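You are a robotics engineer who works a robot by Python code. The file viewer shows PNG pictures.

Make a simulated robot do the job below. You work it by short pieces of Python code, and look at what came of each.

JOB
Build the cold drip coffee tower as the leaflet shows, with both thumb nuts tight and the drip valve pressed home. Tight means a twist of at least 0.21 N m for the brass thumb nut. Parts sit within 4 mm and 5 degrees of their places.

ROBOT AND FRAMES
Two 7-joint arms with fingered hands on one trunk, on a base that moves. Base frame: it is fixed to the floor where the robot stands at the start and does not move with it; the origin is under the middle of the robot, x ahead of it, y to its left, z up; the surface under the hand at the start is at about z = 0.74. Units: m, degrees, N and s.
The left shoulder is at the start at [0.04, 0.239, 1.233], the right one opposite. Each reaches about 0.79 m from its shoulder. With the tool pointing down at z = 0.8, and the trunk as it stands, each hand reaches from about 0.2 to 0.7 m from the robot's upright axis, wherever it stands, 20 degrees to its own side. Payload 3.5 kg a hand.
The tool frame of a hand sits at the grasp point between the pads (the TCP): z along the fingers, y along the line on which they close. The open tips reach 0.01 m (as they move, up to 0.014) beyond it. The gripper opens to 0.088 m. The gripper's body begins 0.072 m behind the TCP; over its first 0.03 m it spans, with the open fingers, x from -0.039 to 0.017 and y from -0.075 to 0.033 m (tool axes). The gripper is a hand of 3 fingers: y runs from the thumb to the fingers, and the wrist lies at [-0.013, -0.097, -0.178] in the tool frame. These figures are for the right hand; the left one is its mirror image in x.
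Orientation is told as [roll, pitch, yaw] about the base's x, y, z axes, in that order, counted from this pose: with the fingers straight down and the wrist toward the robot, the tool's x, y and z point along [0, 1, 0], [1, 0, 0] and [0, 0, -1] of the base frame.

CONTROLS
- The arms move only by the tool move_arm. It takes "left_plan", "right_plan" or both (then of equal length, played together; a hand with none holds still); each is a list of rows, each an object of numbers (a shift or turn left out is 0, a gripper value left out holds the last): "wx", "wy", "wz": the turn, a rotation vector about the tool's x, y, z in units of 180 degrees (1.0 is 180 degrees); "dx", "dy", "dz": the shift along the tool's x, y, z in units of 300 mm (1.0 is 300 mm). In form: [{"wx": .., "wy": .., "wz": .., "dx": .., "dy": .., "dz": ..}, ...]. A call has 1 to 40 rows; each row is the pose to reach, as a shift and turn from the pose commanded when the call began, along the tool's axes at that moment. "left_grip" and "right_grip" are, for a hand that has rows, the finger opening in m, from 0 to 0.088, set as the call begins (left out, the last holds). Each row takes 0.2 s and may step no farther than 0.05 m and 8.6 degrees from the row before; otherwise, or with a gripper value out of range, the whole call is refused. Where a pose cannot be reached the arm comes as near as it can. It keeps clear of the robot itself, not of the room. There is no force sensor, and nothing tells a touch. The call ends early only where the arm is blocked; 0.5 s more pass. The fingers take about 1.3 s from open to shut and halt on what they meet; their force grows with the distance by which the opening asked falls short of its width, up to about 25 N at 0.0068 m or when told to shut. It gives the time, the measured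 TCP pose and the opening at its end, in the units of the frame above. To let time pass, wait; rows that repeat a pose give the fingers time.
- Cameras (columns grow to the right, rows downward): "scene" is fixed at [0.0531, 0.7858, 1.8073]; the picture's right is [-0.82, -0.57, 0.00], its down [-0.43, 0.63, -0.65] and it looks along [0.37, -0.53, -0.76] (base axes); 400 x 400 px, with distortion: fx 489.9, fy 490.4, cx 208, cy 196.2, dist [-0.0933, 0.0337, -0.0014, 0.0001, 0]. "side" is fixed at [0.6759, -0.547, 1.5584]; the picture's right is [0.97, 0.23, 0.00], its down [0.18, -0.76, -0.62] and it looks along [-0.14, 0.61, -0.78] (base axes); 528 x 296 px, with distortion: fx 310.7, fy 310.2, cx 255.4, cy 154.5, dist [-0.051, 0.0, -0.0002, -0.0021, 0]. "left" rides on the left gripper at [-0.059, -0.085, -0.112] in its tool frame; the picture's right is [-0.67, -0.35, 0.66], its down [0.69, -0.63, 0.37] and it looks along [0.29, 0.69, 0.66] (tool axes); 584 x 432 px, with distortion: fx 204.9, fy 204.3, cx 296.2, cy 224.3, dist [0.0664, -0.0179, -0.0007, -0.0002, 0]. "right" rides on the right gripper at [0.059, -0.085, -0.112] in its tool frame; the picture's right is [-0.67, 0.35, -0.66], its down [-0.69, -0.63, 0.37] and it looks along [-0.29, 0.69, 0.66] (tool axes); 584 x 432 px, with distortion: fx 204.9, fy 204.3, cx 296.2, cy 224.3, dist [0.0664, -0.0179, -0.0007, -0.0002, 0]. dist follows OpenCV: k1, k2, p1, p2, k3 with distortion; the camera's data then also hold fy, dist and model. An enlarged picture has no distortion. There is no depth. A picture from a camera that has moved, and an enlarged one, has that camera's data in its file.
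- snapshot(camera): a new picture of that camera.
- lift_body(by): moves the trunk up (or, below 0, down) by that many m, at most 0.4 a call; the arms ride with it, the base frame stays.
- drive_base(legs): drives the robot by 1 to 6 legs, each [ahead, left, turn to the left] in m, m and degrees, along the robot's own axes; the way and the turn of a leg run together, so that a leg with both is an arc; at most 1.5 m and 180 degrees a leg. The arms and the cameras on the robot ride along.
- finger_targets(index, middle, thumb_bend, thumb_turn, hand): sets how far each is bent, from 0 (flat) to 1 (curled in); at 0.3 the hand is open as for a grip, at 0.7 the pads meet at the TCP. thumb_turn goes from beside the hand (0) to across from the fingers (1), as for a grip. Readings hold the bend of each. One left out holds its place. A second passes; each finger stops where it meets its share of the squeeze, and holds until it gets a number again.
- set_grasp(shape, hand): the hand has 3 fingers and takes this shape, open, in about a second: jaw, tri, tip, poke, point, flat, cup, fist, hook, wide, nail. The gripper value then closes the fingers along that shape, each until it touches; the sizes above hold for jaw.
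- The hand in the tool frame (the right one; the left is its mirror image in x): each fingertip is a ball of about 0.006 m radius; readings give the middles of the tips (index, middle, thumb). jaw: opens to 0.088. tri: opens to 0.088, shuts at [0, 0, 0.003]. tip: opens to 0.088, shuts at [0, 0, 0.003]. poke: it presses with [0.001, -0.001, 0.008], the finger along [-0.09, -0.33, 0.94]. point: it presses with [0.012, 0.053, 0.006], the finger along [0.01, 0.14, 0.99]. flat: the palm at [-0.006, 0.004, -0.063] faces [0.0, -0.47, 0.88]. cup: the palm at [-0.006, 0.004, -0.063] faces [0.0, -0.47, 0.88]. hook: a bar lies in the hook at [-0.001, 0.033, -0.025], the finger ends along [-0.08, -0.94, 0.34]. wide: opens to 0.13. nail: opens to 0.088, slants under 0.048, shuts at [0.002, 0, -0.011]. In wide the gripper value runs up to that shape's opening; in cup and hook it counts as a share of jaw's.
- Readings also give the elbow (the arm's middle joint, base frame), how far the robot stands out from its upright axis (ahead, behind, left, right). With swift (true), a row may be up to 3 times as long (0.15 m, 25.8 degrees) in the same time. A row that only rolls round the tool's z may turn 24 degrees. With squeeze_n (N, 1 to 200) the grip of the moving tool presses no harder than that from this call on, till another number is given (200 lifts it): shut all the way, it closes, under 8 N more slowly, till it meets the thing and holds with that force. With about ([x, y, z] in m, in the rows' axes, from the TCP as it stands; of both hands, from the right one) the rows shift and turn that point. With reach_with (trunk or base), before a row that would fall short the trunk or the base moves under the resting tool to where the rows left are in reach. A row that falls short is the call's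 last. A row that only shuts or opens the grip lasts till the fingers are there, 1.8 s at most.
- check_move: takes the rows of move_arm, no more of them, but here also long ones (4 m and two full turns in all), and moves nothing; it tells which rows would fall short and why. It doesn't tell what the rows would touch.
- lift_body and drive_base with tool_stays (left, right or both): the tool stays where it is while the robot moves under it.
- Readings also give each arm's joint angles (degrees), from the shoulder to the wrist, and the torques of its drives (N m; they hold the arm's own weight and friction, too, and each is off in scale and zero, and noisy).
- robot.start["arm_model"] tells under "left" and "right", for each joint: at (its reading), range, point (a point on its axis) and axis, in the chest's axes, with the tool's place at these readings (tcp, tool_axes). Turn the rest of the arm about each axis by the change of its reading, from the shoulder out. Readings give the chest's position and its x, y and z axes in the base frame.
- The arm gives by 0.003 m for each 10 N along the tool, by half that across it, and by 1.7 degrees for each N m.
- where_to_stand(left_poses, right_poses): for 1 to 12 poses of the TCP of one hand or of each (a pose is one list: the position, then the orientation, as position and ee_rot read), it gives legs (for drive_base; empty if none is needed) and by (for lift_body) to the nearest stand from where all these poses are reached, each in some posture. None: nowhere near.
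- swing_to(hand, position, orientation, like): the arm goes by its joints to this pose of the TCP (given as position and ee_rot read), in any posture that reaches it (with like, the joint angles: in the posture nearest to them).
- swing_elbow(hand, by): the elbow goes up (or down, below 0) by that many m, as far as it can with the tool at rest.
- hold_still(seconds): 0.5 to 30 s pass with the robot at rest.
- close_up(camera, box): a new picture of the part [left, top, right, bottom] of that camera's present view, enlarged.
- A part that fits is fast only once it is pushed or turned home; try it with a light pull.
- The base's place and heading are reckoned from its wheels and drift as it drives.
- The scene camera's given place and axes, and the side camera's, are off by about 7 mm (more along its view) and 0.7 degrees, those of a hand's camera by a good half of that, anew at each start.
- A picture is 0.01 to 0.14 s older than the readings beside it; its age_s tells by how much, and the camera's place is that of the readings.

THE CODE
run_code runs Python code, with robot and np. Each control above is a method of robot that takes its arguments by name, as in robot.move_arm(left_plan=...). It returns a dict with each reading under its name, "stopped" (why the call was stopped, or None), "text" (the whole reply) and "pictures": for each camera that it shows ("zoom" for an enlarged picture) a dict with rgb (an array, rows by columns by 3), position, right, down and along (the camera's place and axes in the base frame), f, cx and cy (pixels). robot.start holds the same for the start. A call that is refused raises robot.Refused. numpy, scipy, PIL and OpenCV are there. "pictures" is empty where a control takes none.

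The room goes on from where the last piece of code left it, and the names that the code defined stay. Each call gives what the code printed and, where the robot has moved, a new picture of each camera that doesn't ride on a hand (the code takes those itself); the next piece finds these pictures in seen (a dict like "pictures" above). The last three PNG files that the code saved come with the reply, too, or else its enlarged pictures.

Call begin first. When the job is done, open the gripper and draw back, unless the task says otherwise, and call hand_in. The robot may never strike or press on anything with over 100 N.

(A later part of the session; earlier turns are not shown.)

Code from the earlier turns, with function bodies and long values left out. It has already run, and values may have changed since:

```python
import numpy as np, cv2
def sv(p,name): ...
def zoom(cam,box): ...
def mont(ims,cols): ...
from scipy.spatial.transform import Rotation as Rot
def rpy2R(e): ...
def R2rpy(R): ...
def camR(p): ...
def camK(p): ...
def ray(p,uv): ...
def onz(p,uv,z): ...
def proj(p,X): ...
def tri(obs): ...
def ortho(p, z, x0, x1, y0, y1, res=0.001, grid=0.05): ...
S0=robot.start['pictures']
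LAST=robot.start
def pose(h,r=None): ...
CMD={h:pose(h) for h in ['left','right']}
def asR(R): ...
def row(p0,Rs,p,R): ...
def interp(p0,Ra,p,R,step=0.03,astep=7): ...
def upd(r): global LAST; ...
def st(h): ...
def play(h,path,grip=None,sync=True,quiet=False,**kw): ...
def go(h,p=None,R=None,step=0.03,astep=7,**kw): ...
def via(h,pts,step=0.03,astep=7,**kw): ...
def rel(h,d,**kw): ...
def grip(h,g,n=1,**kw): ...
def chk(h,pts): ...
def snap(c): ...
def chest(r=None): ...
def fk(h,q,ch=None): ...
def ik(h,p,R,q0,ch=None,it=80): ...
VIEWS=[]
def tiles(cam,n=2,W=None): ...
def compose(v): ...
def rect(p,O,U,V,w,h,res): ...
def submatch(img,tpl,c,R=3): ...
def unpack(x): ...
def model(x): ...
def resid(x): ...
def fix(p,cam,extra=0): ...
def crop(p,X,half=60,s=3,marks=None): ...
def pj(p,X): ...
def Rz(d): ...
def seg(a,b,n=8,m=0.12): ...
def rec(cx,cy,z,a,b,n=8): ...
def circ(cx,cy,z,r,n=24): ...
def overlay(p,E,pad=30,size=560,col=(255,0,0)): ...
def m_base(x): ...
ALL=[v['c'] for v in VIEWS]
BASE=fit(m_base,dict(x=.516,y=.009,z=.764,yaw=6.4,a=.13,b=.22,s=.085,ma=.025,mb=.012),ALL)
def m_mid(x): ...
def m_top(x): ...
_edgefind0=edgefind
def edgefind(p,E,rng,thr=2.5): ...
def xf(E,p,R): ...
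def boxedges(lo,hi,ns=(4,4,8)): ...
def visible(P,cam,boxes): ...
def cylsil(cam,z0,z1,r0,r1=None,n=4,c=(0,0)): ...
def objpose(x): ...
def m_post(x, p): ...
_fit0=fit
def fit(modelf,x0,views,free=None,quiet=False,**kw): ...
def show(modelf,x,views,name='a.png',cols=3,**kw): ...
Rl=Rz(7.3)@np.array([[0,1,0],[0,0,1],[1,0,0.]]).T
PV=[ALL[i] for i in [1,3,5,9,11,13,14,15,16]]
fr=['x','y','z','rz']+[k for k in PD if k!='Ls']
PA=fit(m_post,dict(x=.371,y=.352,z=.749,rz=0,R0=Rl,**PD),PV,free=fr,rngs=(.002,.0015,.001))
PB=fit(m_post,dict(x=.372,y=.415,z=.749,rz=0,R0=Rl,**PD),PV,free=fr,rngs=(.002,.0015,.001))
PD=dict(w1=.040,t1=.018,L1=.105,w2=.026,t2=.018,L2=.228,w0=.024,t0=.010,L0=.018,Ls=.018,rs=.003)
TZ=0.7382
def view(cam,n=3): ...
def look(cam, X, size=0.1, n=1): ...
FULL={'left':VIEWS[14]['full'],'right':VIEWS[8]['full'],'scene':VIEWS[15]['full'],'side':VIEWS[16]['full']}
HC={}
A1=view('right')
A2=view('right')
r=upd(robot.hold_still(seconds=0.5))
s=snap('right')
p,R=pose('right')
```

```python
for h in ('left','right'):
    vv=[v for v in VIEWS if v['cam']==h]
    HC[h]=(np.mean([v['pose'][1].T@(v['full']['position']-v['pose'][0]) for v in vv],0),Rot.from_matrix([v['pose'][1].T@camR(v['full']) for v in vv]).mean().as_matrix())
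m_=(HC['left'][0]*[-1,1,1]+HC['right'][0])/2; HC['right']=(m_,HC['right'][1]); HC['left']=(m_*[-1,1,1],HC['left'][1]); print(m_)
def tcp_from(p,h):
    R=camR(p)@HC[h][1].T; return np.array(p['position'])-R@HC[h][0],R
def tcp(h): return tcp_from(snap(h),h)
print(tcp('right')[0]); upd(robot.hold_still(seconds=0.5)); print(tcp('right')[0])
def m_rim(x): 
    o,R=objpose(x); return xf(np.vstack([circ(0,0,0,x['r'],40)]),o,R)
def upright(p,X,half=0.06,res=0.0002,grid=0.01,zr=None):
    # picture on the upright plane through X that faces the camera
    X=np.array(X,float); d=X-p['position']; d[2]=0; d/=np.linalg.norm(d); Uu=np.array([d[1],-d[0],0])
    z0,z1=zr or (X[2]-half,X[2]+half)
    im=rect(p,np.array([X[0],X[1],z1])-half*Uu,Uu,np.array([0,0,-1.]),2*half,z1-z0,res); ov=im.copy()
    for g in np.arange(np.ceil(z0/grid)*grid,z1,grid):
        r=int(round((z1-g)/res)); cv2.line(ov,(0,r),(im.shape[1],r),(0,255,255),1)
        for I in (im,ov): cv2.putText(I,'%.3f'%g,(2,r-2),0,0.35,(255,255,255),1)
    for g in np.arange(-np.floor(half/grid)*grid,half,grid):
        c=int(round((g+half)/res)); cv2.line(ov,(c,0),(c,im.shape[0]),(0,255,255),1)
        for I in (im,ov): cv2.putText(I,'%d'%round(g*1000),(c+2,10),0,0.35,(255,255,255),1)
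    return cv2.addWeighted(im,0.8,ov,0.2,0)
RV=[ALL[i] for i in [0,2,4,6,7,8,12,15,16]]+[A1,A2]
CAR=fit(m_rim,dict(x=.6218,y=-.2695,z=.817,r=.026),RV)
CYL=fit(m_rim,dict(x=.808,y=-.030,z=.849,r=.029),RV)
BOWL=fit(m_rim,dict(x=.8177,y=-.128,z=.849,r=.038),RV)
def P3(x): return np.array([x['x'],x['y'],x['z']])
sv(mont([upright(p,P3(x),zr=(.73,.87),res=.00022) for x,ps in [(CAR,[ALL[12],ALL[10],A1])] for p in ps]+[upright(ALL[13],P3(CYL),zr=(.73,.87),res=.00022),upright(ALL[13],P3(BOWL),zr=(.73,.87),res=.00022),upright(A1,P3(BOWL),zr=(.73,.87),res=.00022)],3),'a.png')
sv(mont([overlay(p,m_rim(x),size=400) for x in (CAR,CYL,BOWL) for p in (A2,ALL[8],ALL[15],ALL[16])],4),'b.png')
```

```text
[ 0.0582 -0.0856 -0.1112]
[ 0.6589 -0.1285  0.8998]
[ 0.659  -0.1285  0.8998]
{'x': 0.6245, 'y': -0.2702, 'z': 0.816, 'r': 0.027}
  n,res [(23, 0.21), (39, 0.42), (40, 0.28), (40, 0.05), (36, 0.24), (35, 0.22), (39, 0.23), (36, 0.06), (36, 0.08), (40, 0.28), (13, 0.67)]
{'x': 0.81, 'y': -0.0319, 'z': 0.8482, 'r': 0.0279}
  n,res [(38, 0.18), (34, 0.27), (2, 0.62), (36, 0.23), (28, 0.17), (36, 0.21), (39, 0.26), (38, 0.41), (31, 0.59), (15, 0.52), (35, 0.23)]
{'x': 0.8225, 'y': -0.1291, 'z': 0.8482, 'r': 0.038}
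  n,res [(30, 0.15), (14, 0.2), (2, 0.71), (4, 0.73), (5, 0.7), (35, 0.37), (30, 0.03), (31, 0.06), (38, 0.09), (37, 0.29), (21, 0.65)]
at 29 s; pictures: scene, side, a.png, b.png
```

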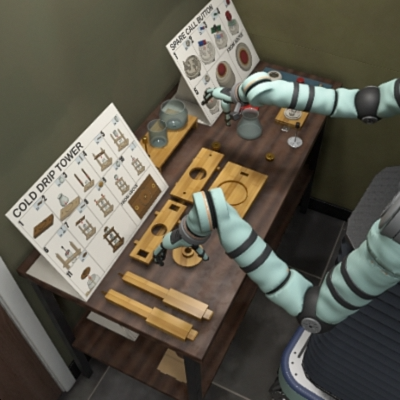

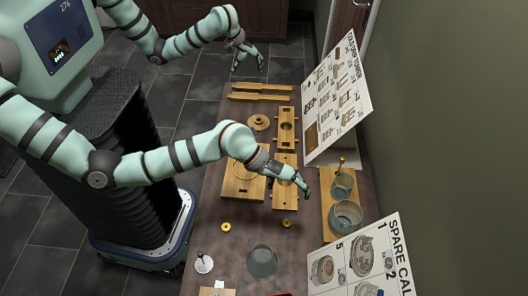

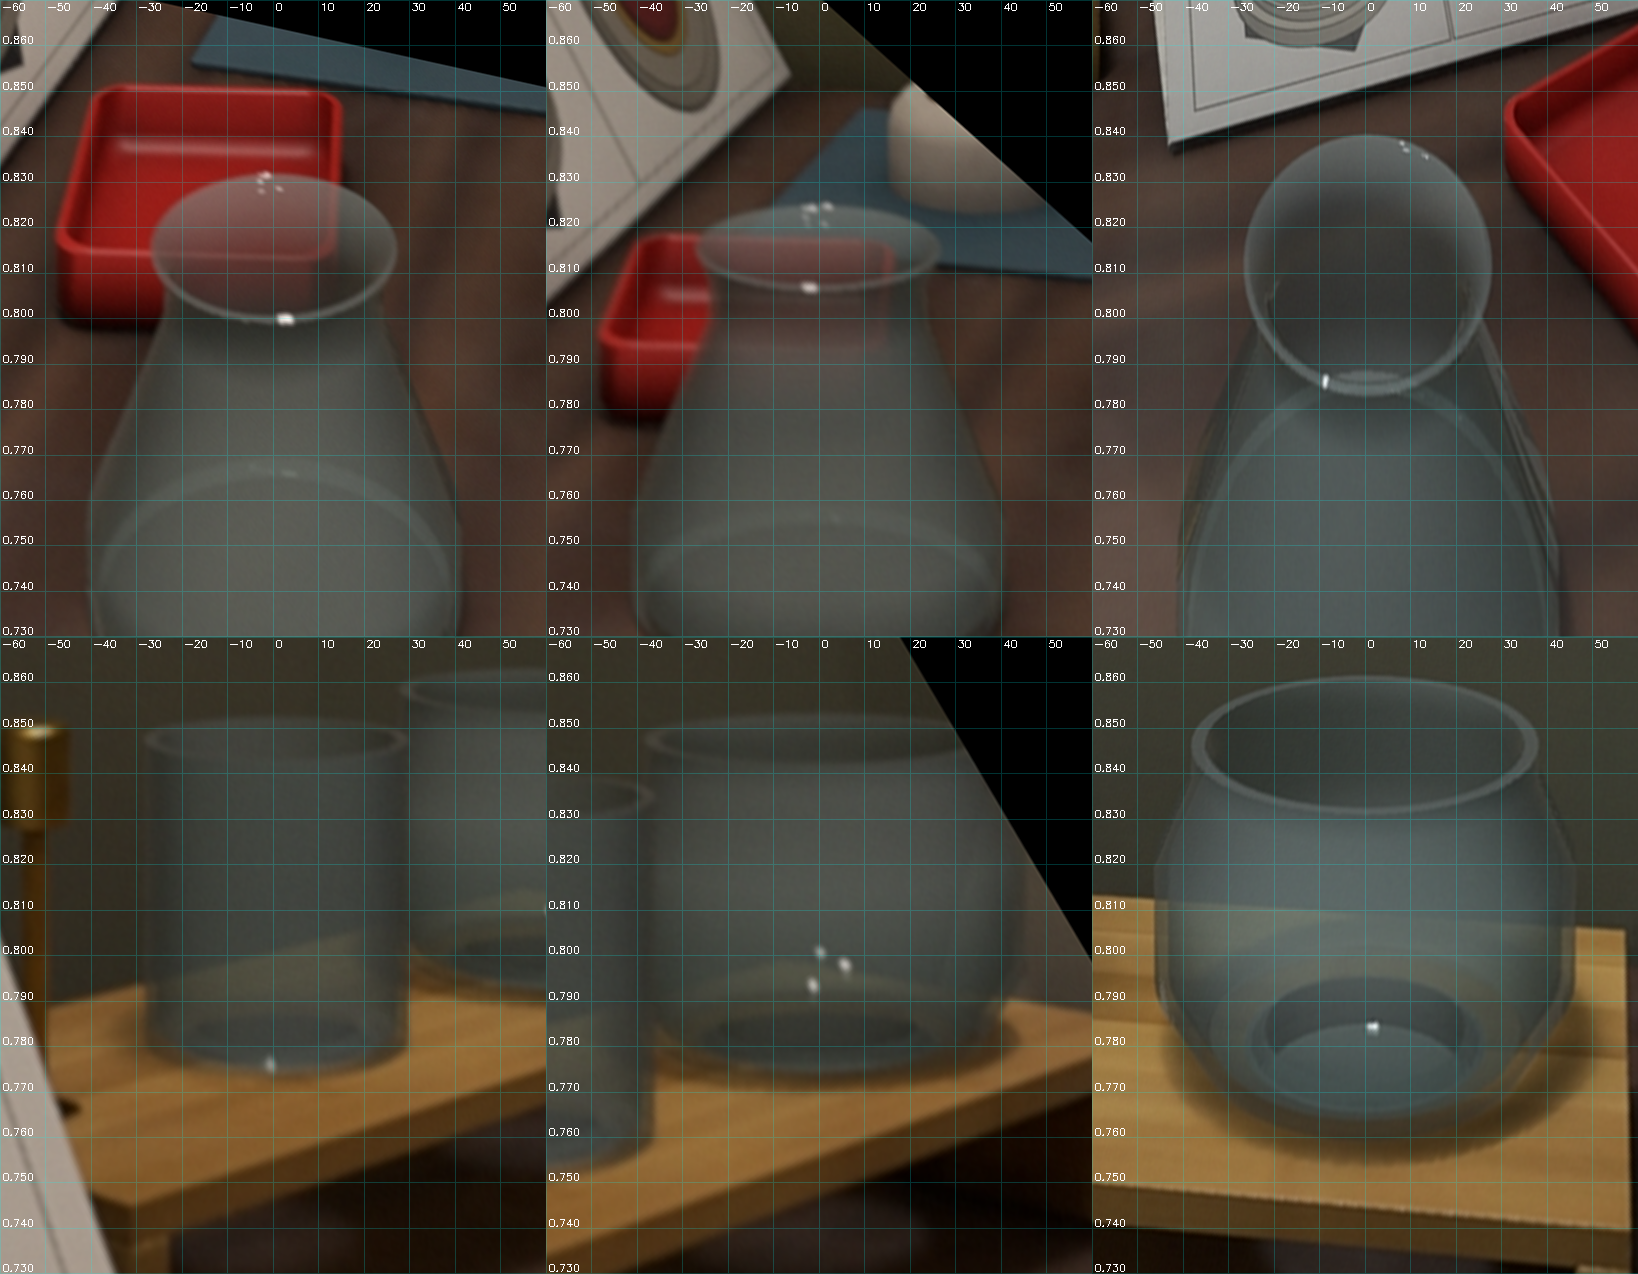

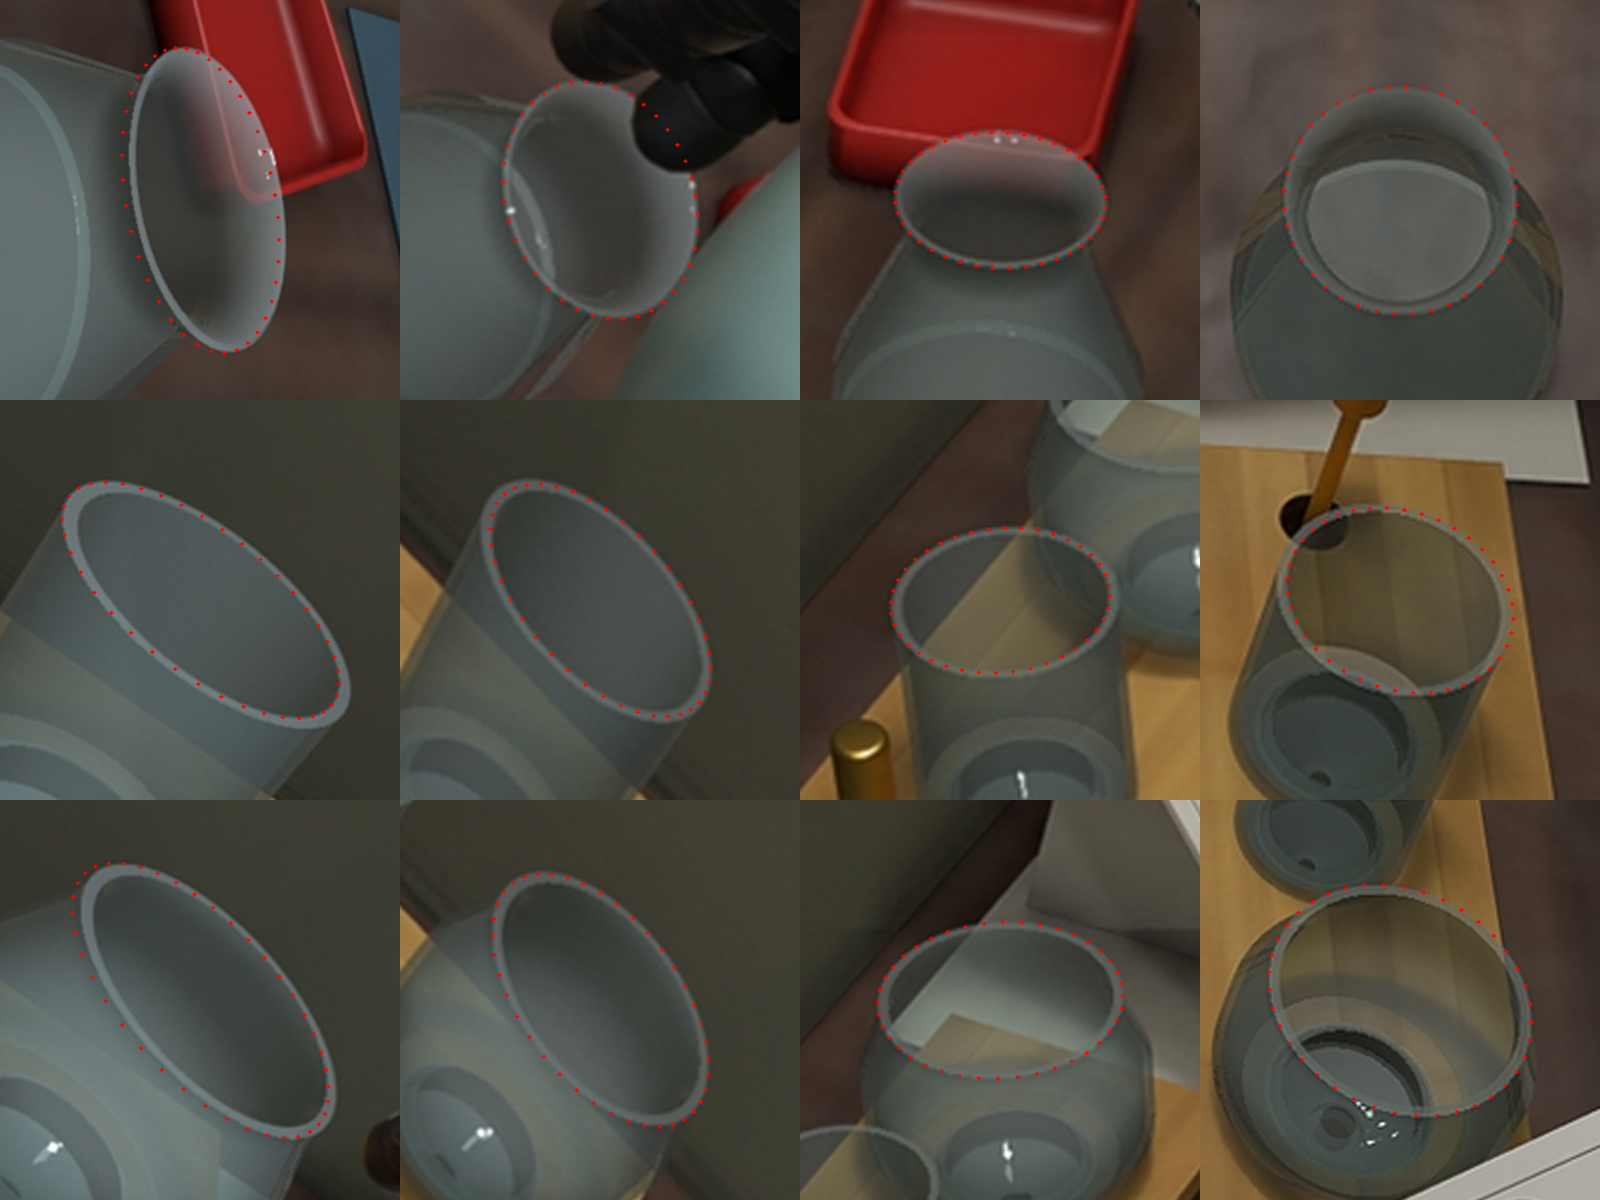

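```python
def m_ring(x): return np.vstack([circ(x['x'],x['y'],x['z'],x['r'],40)])
RING=fit(m_ring,dict(x=.5158,y=.0079,z=.771,r=.047),[ALL[i] for i in (5,6,12,16,4)],rngs=(.001,.0007))
RINGi=fit(m_ring,dict(x=.5158,y=.0079,z=.771,r=.0445),[ALL[i] for i in (5,6,12,16,4)],rngs=(.001,.0007))
def play(h,path,grip=None,sync=True,quiet=False,**kw):
    for i in range(0,len(path),40):
        sg=path[i:i+40]; p0,Ra=CMD[h]
        a={h+'_plan':[row(p0,Ra,p,R) for p,R in sg]}
        if grip is not None: a[h+'_grip']=grip
        r=upd(robot.move_arm(**a,**kw)); CMD[h]=sg[-1]
        if r['stopped']:
            print('STOPPED',r['stopped']); st(h); CMD[h]=tcp(h); raise RuntimeError('stopped')
    if not quiet: st(h)
    if sync: CMD[h]=blend(CMD[h],meas(h),0.8)
    return True
def blend(a,b,g): return a[0]+(b[0]-a[0])*g, a[1]@Rot.from_rotvec(Rot.from_matrix(a[1].T@b[1]).as_rotvec()*g).as_matrix()
MEAS={}
def meas(h): MEAS[h]=blend(tcp(h),pose(h),0.25); return MEAS[h]
def st(h):
    r=LAST; p,R=meas(h); e=p-CMD[h][0]; ea=np.degrees(Rot.from_matrix(R@CMD[h][1].T).as_rotvec())
    print(h,'t',r['t'],'pos',p,'rot',R2rpy(R).round(1),'gap',r[h+'_finger_gap'],'err',np.round(e*1000,1),np.round(ea,2),'q',np.round(r[h+'_joint angles']).astype(int),'T',r[h+'_joint torques'])
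def play(h,path,grip=None,sync=True,quiet=False,**kw):
    for i in range(0,len(path),40):
        sg=path[i:i+40]; p0,Ra=CMD[h]
        a={h+'_plan':[row(p0,Ra,p,R) for p,R in sg]}
        if grip is not None: a[h+'_grip']=grip
        r=upd(robot.move_arm(**a,**kw)); CMD[h]=sg[-1]
        if r['stopped']:
            print('STOPPED',r['stopped']); st(h); CMD[h]=MEAS[h]; raise RuntimeError('stopped')
    if not quiet: st(h)
    elif sync: meas(h)
    if sync: CMD[h]=blend(CMD[h],MEAS[h],0.8)
    return True
Yw=6.47
go('right',[0.626,-0.268,0.89],[0,0,Yw])
go('right',[0.6245,-0.268,0.845],[0,0,Yw])
L=[look('right',P3(CAR),0.16),look('side',P3(CAR),0.2),look('scene',P3(CAR),0.2)]
sv(mont(L,3),'a.png')
```

```text
{'x': 0.5159, 'y': 0.0078, 'z': 0.7719, 'r': 0.0461}
  n,res [(28, 0.03), (27, 0.08), (18, 0.34), (39, 1.12), (19, 0.22)]
{'x': 0.5159, 'y': 0.0078, 'z': 0.772, 'r': 0.0444}
  n,res [(40, 0.07), (40, 0.05), (40, 0.18), (40, 0.17), (35, 0.19)]
right t 30.2 pos [ 0.6264 -0.2701  0.8923] rot [ 0.  -0.1  6.9] gap 0.0877 err [ 0.4 -2.1  2.3] [ 0.01 -0.07  0.4 ] q [ 42  30 -17  69  53 -74  31] T [14.59, 5.03, 3.87, 4.36, -0.13, 0.25, 0.16]
right t 31.2 pos [ 0.6252 -0.2689  0.8444] rot [-0.1  0.   6.3] gap 0.0877 err [ 0.7 -0.9 -0.6] [-0.11  0.03 -0.14] q [ 41  28 -19  62  49 -65  27] T [14.03, 5.45, 3.28, 4.92, 0.0, 0.29, 0.13]
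at 31 s; pictures: scene, side, a.png
```

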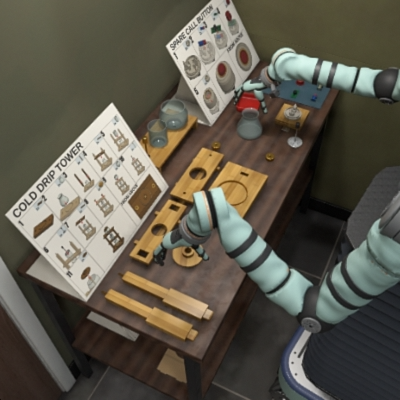

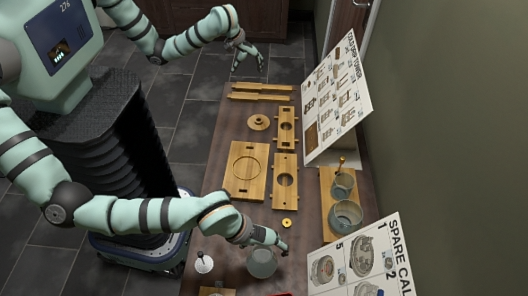

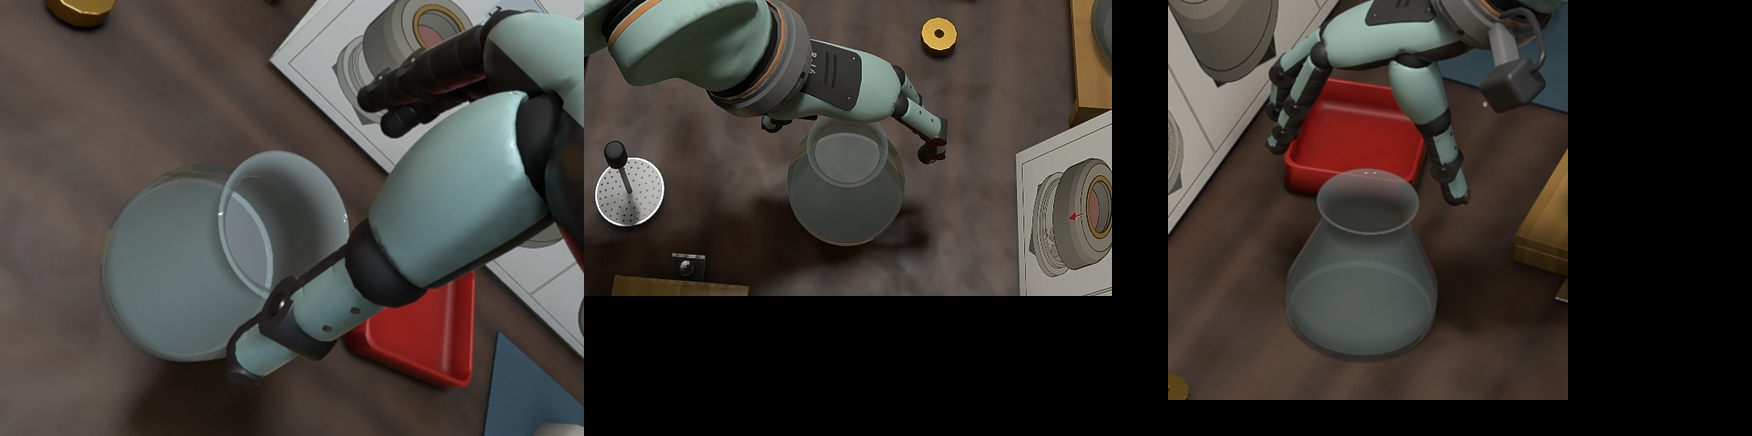

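```python
go('right',[0.6245,-0.2692,0.8095],[0,0,Yw],step=0.015)
grip('right',0.0,squeeze_n=12)
print(LAST['right_fingertips'],LAST['right_bend'])
L=[look('right',P3(CAR),0.14),look('side',P3(CAR),0.14),look('scene',P3(CAR),0.14)]
sv(mont(L,3),'a.png')
```

```text
right t 32.2 pos [ 0.6236 -0.2692  0.8083] rot [0.  0.  6.2] gap 0.0877 err [-0.9  0.  -1.2] [ 0.03  0.05 -0.23] q [ 41  26 -20  55  46 -57  22] T [14.53, 5.13, 2.9, 4.0, -0.1, 0.27, 0.04]
right t 34.4 pos [ 0.6237 -0.2691  0.8082] rot [0.  0.  6.2] gap 0.0413 err [-0.1  0.1 -0.3] [-0.01  0.01 -0.05] q [ 41  26 -20  55  46 -57  23] T [14.14, 5.13, 3.08, 4.43, -0.07, 0.37, 0.08]
[[0.0052, 0.0265, 0.0038], [-0.0091, 0.0275, 0.0037], [-0.0002, -0.0282, 0.0031]] [0.51, 0.51, 0.51, 1.0]
at 34 s; pictures: scene, side, a.png
```

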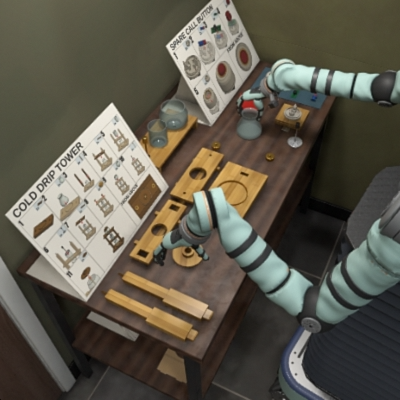

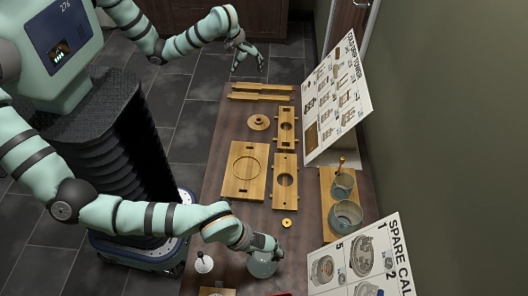

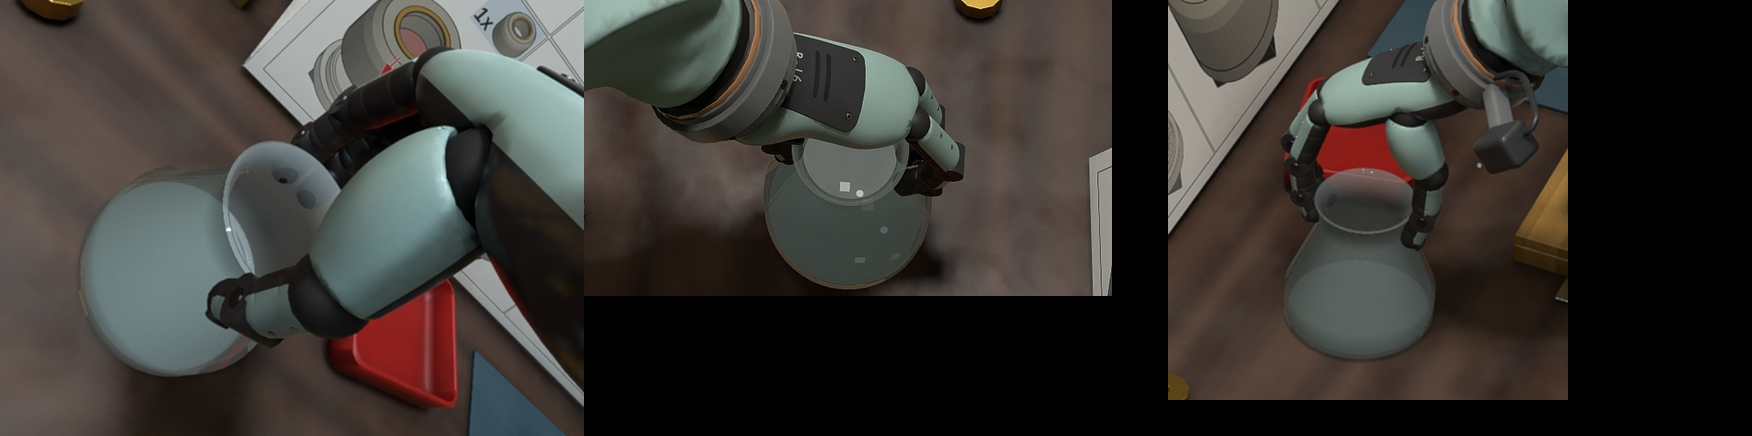

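```python
def m_car(x,p):
    o,R=objpose(x); cam=R.T@(p['position']-o)
    E=np.vstack([circ(0,0,x['h'],x['r'],40),cylsil(cam,0.004,0.016,x['rb'],n=4),cylsil(cam,0.022,0.06,x['r1'],x['r2'],n=8)])
    return xf(E,o,R)
CARm=fit(m_car,dict(x=.6245,y=-.2702,z=TZ,R0=np.eye(3),h=.078,r=.027,rb=.041,r1=.0385,r2=.0255),[ALL[i] for i in (10,12,15,16,7,6)],free=['x','y','h','r','rb','r1','r2'],thr=1.5)
rel('right',[0,0,0.02],step=0.008); print(LAST['right_finger_gap'])
via('right',[([0.6237,-0.269,0.87],None),([0.5158,0.0079,0.87],[0,0,Yw])],step=0.02)
go('right',[0.5158,0.0085,0.848],[0,0,Yw],step=0.01)
X=np.array([0.5158,0.0079,0.81])
L=[look('right',X,0.13),look('side',X,0.15),look('scene',X,0.15),look('left',X,0.15)]
C2=dict(CARm); C2.update(x=.5158,y=.0079,z=MEAS['right'][0][2]-(0.8082-TZ))
C2=fit(m_car,C2,L,free=['x','y','z','rx','ry'] if C2.update(rx=0,ry=0) is None else None,thr=1.5)
show(m_car,C2,L,cols=4,size=440,pad=60)
```

```text
{'x': 0.6245, 'y': -0.2701, 'h': 0.078, 'r': 0.0271, 'rb': 0.0408, 'r1': 0.04, 'r2': 0.0255}
  n,res [(58, 0.41), (60, 0.18), (56, 0.1), (59, 0.17), (57, 0.31), (52, 0.09)]
right t 35.5 pos [ 0.6247 -0.2676  0.8291] rot [0.  0.  6.2] gap 0.0408 err [0.9 1.6 0.5] [ 0.   -0.01 -0.07] q [ 41  27 -20  60  48 -62  26] T [15.0, 5.47, 3.41, 4.71, -0.02, 0.39, 0.06]
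0.0408
right t 39.6 pos [0.5149 0.0073 0.8702] rot [-0.1  0.1  6.7] gap 0.0406 err [-0.9 -0.6  0.2] [-0.12  0.04  0.22] q [ 44  11 -46  85  36 -93  79] T [12.81, -1.04, 3.52, 4.79, -0.37, 0.21, 0.09]
right t 40.6 pos [0.5159 0.0085 0.8476] rot [-0.1  0.1  6.7] gap 0.0406 err [ 0.1 -0.  -0.4] [-0.06  0.04  0.24] q [ 43  10 -47  81  34 -88  78] T [12.81, 0.2, 3.99, 5.07, -0.24, 0.02, 0.09]
{'x': 0.5154, 'y': 0.0075, 'z': 0.7781, 'rx': -0.5641, 'ry': 0.7945}
  n,res [(30, 0.45), (47, 0.08), (43, 0.14)]
at 41 s; pictures: scene, side, a.png
```

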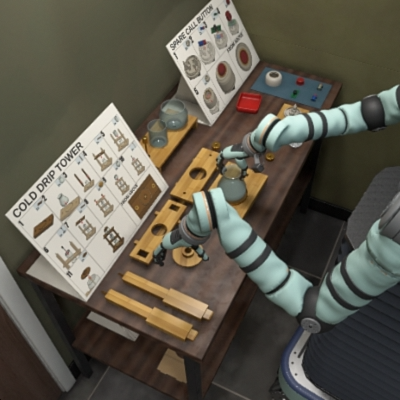

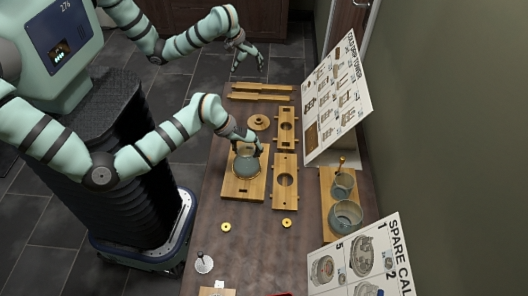

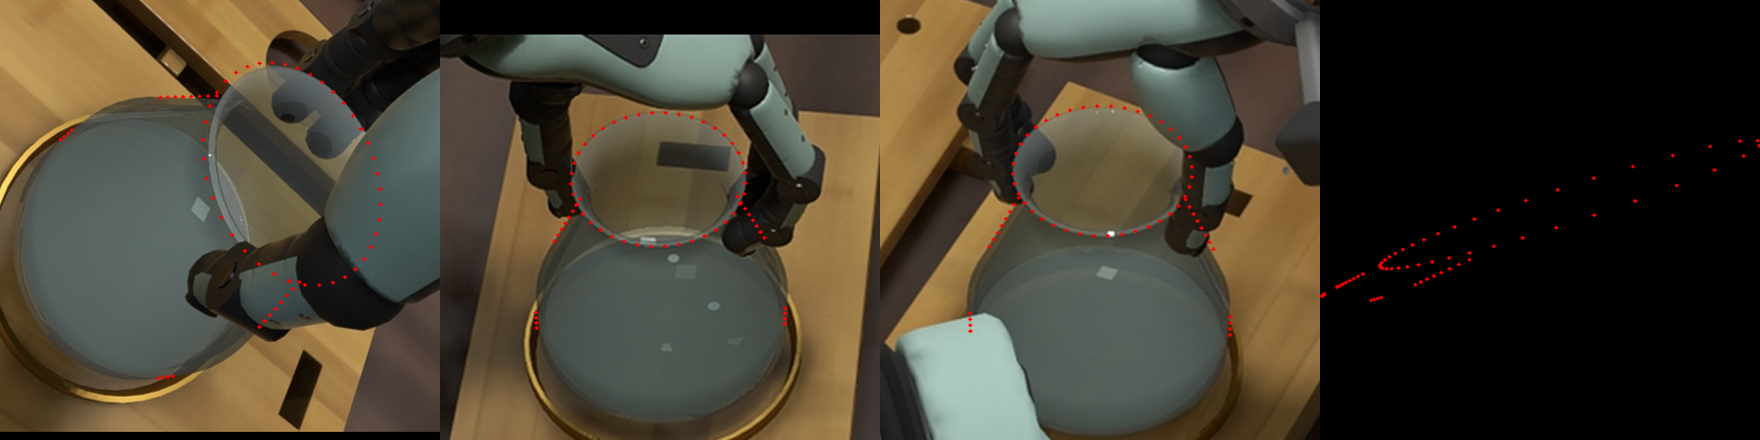

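```python
rel('right',[0.0004,0.0004,-0.013],step=0.003,sync=False)
grip('right',0.075)
rel('right',[0,0,0.06],step=0.015)
L=[look('right',X,0.13),look('side',X,0.15),look('scene',X,0.15)]
C2.update(z=.766,rx=0,ry=0); C2=fit(m_car,C2,L[1:],free=['x','y','z'],thr=1.5)
show(m_car,C2,L,cols=3,size=500,pad=60)
```

```text
right t 41.9 pos [0.5166 0.0087 0.8356] rot [0.  0.  6.8] gap 0.0406 err [ 0.4 -0.1  0.9] [0.08 0.01 0.12] q [ 43  10 -48  79  32 -86  77] T [12.09, -0.23, 3.92, 4.55, -0.33, 0.14, 0.12]
right t 43.2 pos [0.5156 0.0094 0.8355] rot [-0.1  0.   6.7] gap 0.0768 err [-0.7  0.5  0.8] [-0.02 -0.    0.01] q [ 43  10 -48  79  32 -85  77] T [12.47, -0.37, 3.47, 4.31, -0.21, 0.06, 0.07]
right t 44.5 pos [0.5155 0.0081 0.8953] rot [-0.1  0.   6.7] gap 0.0767 err [-0.8 -0.8  0.6] [-0.07 -0.05 -0.01] q [ 47  13 -47  87  42 -97  82] T [13.3, -0.08, 3.88, 3.99, -0.13, 0.07, 0.15]
{'x': 0.5162, 'y': 0.0085, 'z': 0.7661}
  n,res [(57, 0.15), (58, 0.1)]
at 44 s; pictures: scene, side, a.png
```

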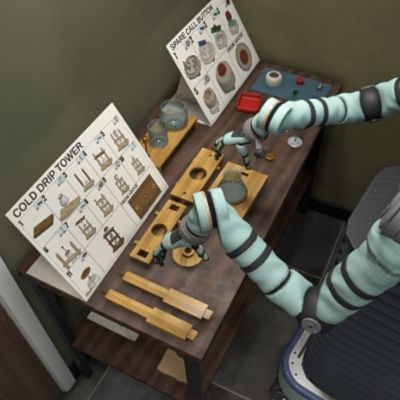

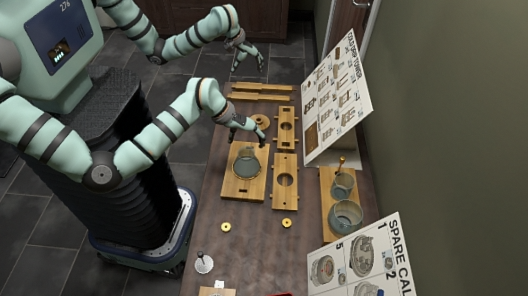

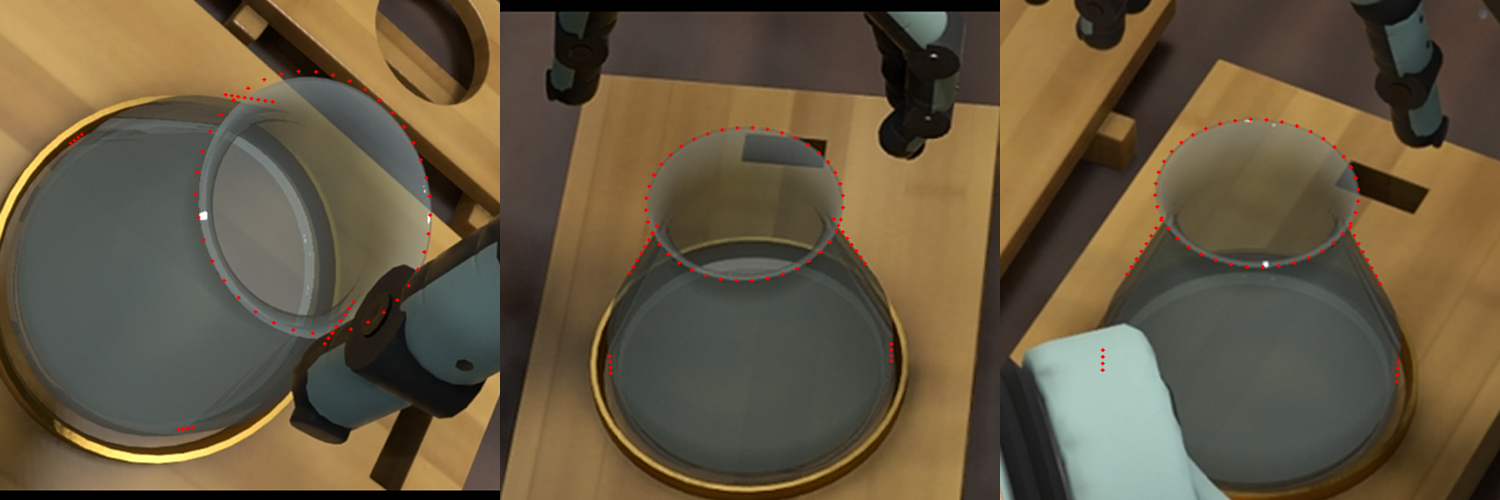

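```python
via('right',[([0.5158,0.0,0.93],None),([0.48,-0.22,0.95],[0,5,20])],grip=0.088)
RB=Rz(BASE['yaw']); OB=np.array([BASE['x'],BASE['y'],BASE['z']])
def mort(s): return OB+RB@np.array([0,s*0.085,0])
def Ry_(d): return Rot.from_euler('y',d,degrees=True).as_matrix()
def Rx_(d): return Rot.from_euler('x',d,degrees=True).as_matrix()
def post_grasp(al,s):
    # tool pose in the post frame (post x = wide way, y = up when lying, z = axis)
    Rt=np.array([[0,0,-1],[1,0,0],[0,-1,0.]]).T@Ry_(al)
    return np.array([0,0,s])-Rt@np.array([0.001,0,0.002]),Rt
oA,RA=objpose(PA); oB,RBp=objpose(PB)
for al in (0,15,30,45):
    g,Rg=post_grasp(al,0.125); print('al',al,'toolz in post',Rg[:,2])
    q,err,P=ik('left',oA+RA@g,RA@Rg,LAST['left_joint angles']); print('  pick',R2rpy(RA@Rg).round(),q.round(),round(err,4),P[3].round(2),P[5].round(2))
    for s in (-1,1):
        q2=q.copy(); worst=0
        for p,R in interp(oA+RA@g+[0,0,0.2],RA@Rg,mort(s)+RB@g+[0,0,.1],RB@Rg)+[(mort(s)+RB@g,RB@Rg)]:
            q2,err,P=ik('left',p,R,q2); worst=max(worst,err)
        print('  place',s,R2rpy(RB@Rg).round(),q2.round(),round(worst,4),P[3].round(2),P[5].round(2),P[6].round(2))
```

```text
right t 47.0 pos [ 0.4795 -0.2208  0.95  ] rot [ 0.1  5.  20. ] gap 0.0831 err [-0.5 -0.8 -0. ] [0.15 0.01 0.01] q [ 32  47 -26 111  74 -94  52] T [11.02, 5.8, 4.8, 2.52, -0.15, 0.15, 0.07]
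al 0 toolz in post [ 0. -1.  0.]
  pick [ 0.  0. 97.] [  34.    5.   12.   53.   -3. -105.  130.] 0.0001 [0.22 0.25 0.99] [0.5  0.27 0.93]
  place -1 [-90.   0.   6.] [ 45.  19. -73.  62.  63.  31.  64.] 0.0001 [0.25 0.28 1.02] [0.41 0.09 0.88] [0.45 0.05 0.88]
  place 1 [-90.   0.   6.] [ 15.  -8.  20.  75. 103. -70.  11.] 0.0 [0.11 0.2  0.94] [0.39 0.26 0.88] [0.43 0.22 0.88]
al 15 toolz in post [ 0.     -0.9659 -0.2588]
  pick [15.  0. 97.] [ 56.  12.  10.  11.   1. -99. 130.] 0.0002 [0.3  0.26 1.08] [0.54 0.28 0.92]
  place -1 [-75.   0.   6.] [ 54.  -7.   6.   4. 140. -56. -44.] 0.1727 [0.27 0.16 1.06] [0.47 0.09 0.86] [0.5  0.05 0.86]
  place 1 [-75.   0.   6.] [ 49.  11.   4.   4. 145. -84. -25.] 0.178 [0.28 0.26 1.05] [0.48 0.29 0.84] [0.5  0.24 0.84]
al 30 toolz in post [ 0.    -0.866 -0.5  ]
  pick [30.  0. 97.] [  60.   15.  -15.    4.   29. -107.  127.] 0.045 [0.29 0.28 1.07] [0.55 0.29 0.94]
  place -1 [-60.   0.   6.] [ 60.  -7.   9.   4. 113. -46. -35.] 0.1529 [0.29 0.16 1.08] [0.5  0.09 0.9 ] [0.53 0.04 0.88]
  place 1 [-60.   0.   6.] [ 54.  13.   5.   4. 127. -78. -23.] 0.1688 [0.29 0.26 1.07] [0.51 0.29 0.88] [0.53 0.24 0.87]
al 45 toolz in post [ 0.     -0.7071 -0.7071]
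  pick [45.  0. 97.] [  52.   19.  -20.   24.   45. -129.  131.] 0.0747 [0.31 0.26 1.09] [0.55 0.3  0.94]
  place -1 [-45.   0.   6.] [ 26.  -7. -19.  83.  26. -58.  64.] 0.0001 [0.16 0.18 0.96] [0.41 0.05 1.01] [0.45 0.02 0.98]
  place 1 [-45.   0.   6.] [ 16.  -9.   9.  99.  49. -79.  37.] 0.0001 [0.12 0.19 0.94] [0.39 0.22 1.01] [0.43 0.19 0.98]
at 47 s; pictures: scene, side
```

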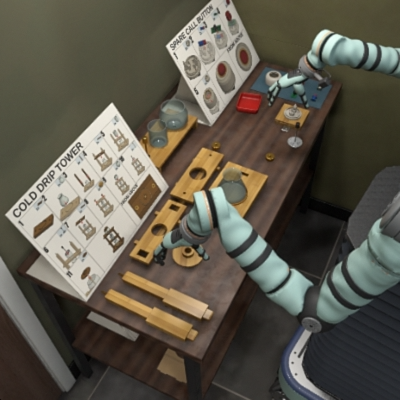

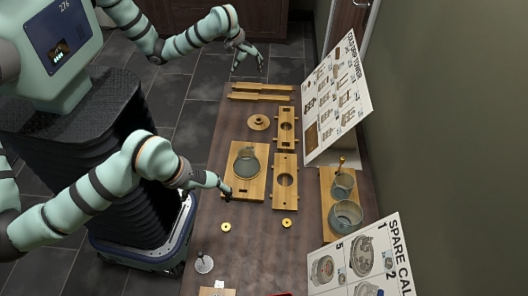

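```python
def body(by):
    r=upd(robot.lift_body(by=by,tool_stays='both')); print(r['stopped'],r['chest position'],r['chest axes'][0],r['trunk travel left (down, up)'],r['robot x, y, heading'])
    for h in ('left','right'): st(h); CMD[h]=MEAS[h]
body(-0.10)
for al in (20,30):
    g,Rg=post_grasp(al,0.125); print('al',al)
    for o,R_ in ((oA,RA),(oB,RBp)):
        q,err,P=ik('left',o+R_@g,R_@Rg,LAST['left_joint angles']); print('  pick',R2rpy(R_@Rg).round(),q.round(),round(err,4),P[3].round(2),P[5].round(2))
    for s in (-1,1):
        q2=q.copy(); worst=0
        for p,R in interp(oA+RA@g+[0,0,0.2],RA@Rg,mort(s)+RB@g+[0,0,.1],RB@Rg)+[(mort(s)+RB@g,RB@Rg)]:
            q2,err,P=ik('left',p,R,q2); worst=max(worst,err)
        print('  place',s,R2rpy(RB@Rg).round(),q2.round(),round(worst,4),P[3].round(2),P[5].round(2),P[6].round(2))
```

```text
None [0.0232, 0.0003, 1.1288] [0.9863, 0.0001, -0.1648] [-0.206, 0.248] [-0.0021, 0.0018, 0.2]
left t 49.1 pos [0.441  0.3289 0.9009] rot [ 0.1 10.2 29.8] gap 0.0875 err [ 0.4 -0.6  1. ] [-0.   -0.09 -0.17] q [  41   -8   33  127   47 -165   65] T [9.23, 1.57, -1.02, 2.39, 0.0, 0.37, 0.02]
right t 49.1 pos [ 0.4784 -0.2213  0.9503] rot [ 0.   4.9 19.9] gap 0.0831 err [-1.2 -0.6  0.3] [-0.08 -0.07 -0.11] q [  46   59  -21  123   94 -108   69] T [9.53, 6.07, 5.05, 1.08, -0.24, 0.18, 0.09]
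al 20
  pick [20.  0. 97.] [  48.    2.   27.   65.    3. -143.  124.] 0.0001 [0.28 0.23 0.9 ] [0.56 0.28 0.92]
  pick [20.  0. 97.] [  47.   11.   26.   61.    7. -138.  119.] 0.0001 [0.28 0.27 0.91] [0.56 0.34 0.92]
  place -1 [-70.   0.   6.] [ 26.   0. -21. 101.  40. -51.  73.] 0.012 [0.18 0.22 0.84] [0.41 0.08 0.94] [0.45 0.05 0.93]
  place 1 [-70.   0.   6.] [ 23. -20.  26. 113.  72. -97.  45.] 0.003 [0.14 0.14 0.85] [0.39 0.25 0.94] [0.43 0.22 0.93]
al 30
  pick [30.  0. 97.] [  55.    4.   31.   50.    3. -147.  126.] 0.0001 [0.3  0.23 0.93] [0.59 0.28 0.91]
  pick [30.  0. 97.] [  54.   14.   27.   44.    7. -140.  120.] 0.0002 [0.31 0.28 0.94] [0.59 0.35 0.91]
  place -1 [-60.   0.   6.] [ 30.  -0. -21. 103.  36. -64.  79.] 0.0228 [0.19 0.21 0.85] [0.41 0.07 0.97] [0.45 0.04 0.95]
  place 1 [-60.   0.   6.] [  25.  -21.   24.  117.   64. -103.   48.] 0.0102 [0.15 0.14 0.85] [0.39 0.24 0.97] [0.43 0.21 0.95]
at 49 s; pictures: scene, side
```

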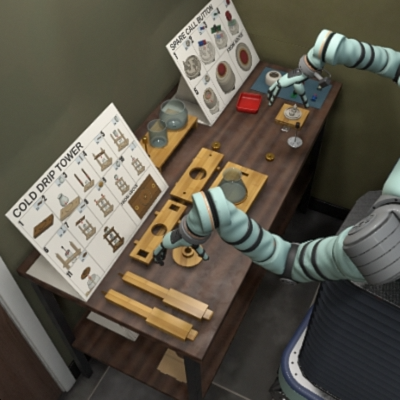

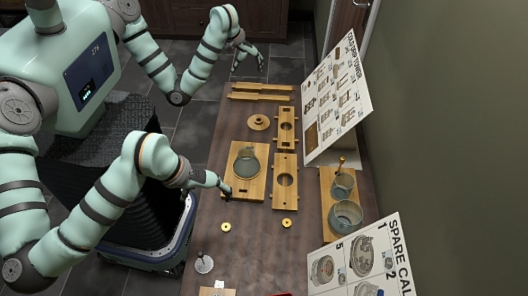

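```python
body(0.05)
g,Rg=post_grasp(20,0.125)
pA=oA+RA@g; RpA=RA@Rg; print(pA)
path=interp(*CMD['left'],pA+[0,0,0.12],RpA)
r=chk('left',path+[(pA,RpA)])
if 'every row' in r['text']:
    play('left',path,grip=0.046)
    go('left',pA+[0,0,0.04],RpA)
    L=[snap('left'),look('side',pA,0.2),look('scene',pA,0.2)]; sv(mont(L,3),'a.png')
```

```text
None [0.0053, -0.0011, 1.1783] [0.9939, 0.0001, -0.1101] [-0.256, 0.198] [-0.0021, 0.0018, 0.2]
left t 50.6 pos [0.4416 0.3294 0.9003] rot [ 0.3 10.3 29.9] gap 0.0875 err [ 0.6  0.5 -0.6] [0.06 0.15 0.07] q [  26    0   22  120   44 -146   65] T [9.18, 1.24, 0.42, 3.77, 0.06, 0.24, -0.02]
right t 50.6 pos [ 0.4801 -0.2191  0.9482] rot [ 0.1  5.1 20. ] gap 0.0831 err [ 1.7  2.2 -2.1] [0.   0.2  0.04] q [  38   53  -23  118   84 -102   61] T [10.81, 6.53, 5.38, 2.58, -0.1, 0.08, 0.1]
[0.4968 0.3678 0.7488]
every row is in reach
left fingertips at the last pose, as now bent (base frame): [[0.494, 0.417, 0.745], [0.48, 0.416, 0.749], [0.502, 0.318, 0.748]]
left t 53.7 pos [0.4947 0.3698 0.8687] rot [20.   0.2 97.4] gap 0.0454 err [-2.1  2.  -0.1] [-0.19 -0.05  0.16] q [  52   -2   34   69   -3 -149  118] T [13.29, 2.66, -1.04, 3.98, -0.32, -0.05, -0.04]
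left t 54.9 pos [0.4973 0.3676 0.788 ] rot [20.   0.1 97.5] gap 0.0454 err [ 0.5 -0.1 -0.8] [-0.11 -0.04  0.2 ] q [  48    2   28   56   -1 -136  123] T [13.03, 2.33, -0.26, 4.68, -0.26, -0.07, -0.05]
at 55 s; pictures: scene, side, a.png
```

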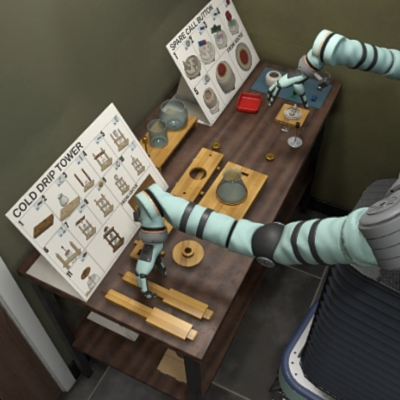

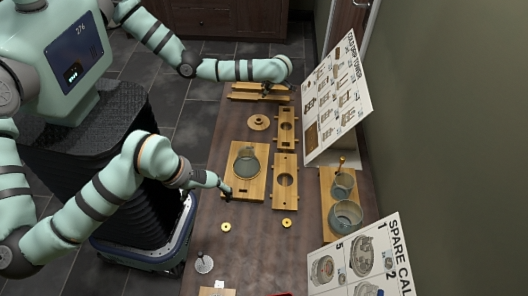

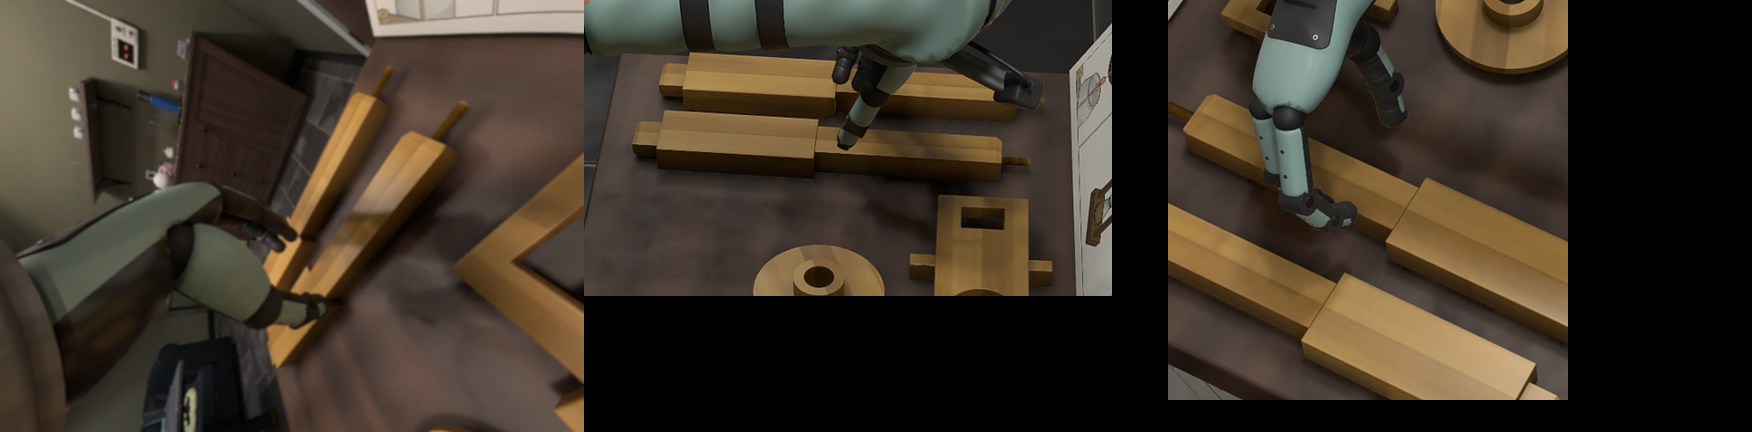

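```python
g,Rg=post_grasp(20,0.128); pA=oA+RA@g+[0,0,0.0015]
go('left',pA+[0,0,0.012],RpA,step=0.015)
go('left',pA,RpA,step=0.006)
grip('left',0.0,squeeze_n=200)
print(LAST['left_fingertips'],LAST['left_bend'])
def inhand(h,o,R):
    p,T=MEAS[h]; return T.T@(o-p),T.T@R
def predict(h,G):
    p,T=MEAS[h]; return p+T@G[0],T@G[1]
GP=inhand('left',oA,RA)
rel('left',[0,0,0.03],step=0.008)
def postpts(o,R): return np.array([o+R@[0,0,-0.02],o+R@[0,0,0.245]])
def fitpost(o,R,views,rngs=(.004,.002,.0012,.001),free=('x','y','z','rx','ry','rz')):
    x=fit(m_post,dict(x=o[0],y=o[1],z=o[2],rx=0,ry=0,rz=0,R0=R,**PD),views,free=list(free),rngs=rngs); return x
o,R=predict('left',GP); L=[look(c,postpts(o,R),0.04) for c in ('left','side','scene')]
x=fitpost(o,R,L); print(o); show(m_post,x,L)
```

```text
left t 55.8 pos [0.5015 0.3683 0.7628] rot [19.7 -0.2 97.4] gap 0.0454 err [1.8 0.2 0.6] [ 0.21 -0.28  0.15] q [  48    4   26   49   -2 -130  124] T [13.09, 2.42, -0.06, 4.78, -0.29, -0.03, -0.01]
left t 56.7 pos [0.4999 0.3672 0.7514] rot [19.6 -0.3 96.9] gap 0.0457 err [ 0.1 -0.9  1.2] [ 0.39 -0.33 -0.38] q [  48    5   25   46   -2 -127  125] T [11.77, 2.43, 0.47, 2.79, 0.14, 0.28, -0.03]
left t 58.2 pos [0.4999 0.3683 0.7522] rot [19.8 -0.3 96.9] gap 0.0248 err [0.1 0.9 1. ] [-0.04  0.07 -0.07] q [  49    5   25   46   -2 -127  124] T [11.5, 0.54, 0.53, 2.64, 0.9, 0.77, -0.11]
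[[-0.0052, 0.0187, 0.004], [0.0086, 0.017, 0.0031], [0.0002, -0.0198, 0.003]] [0.58, 0.6, 0.58, 1.0]
left t 59.5 pos [0.4988 0.3678 0.7798] rot [19.8  0.2 96.9] gap 0.0198 err [-1.   0.4 -1.4] [-0.52  0.07 -0.03] q [  48    3   28   54   -2 -134  122] T [14.14, 3.5, -0.26, 4.27, -0.43, -0.19, -0.01]
{'x': 0.3686, 'y': 0.3519, 'z': 0.7749, 'rx': -1.5208, 'ry': -1.7769, 'rz': -0.2386}
  n,res [(39, 0.55), (35, 0.71), (41, 0.58)]
[0.3701 0.351  0.7749]
at 60 s; pictures: scene, side, a.png
```

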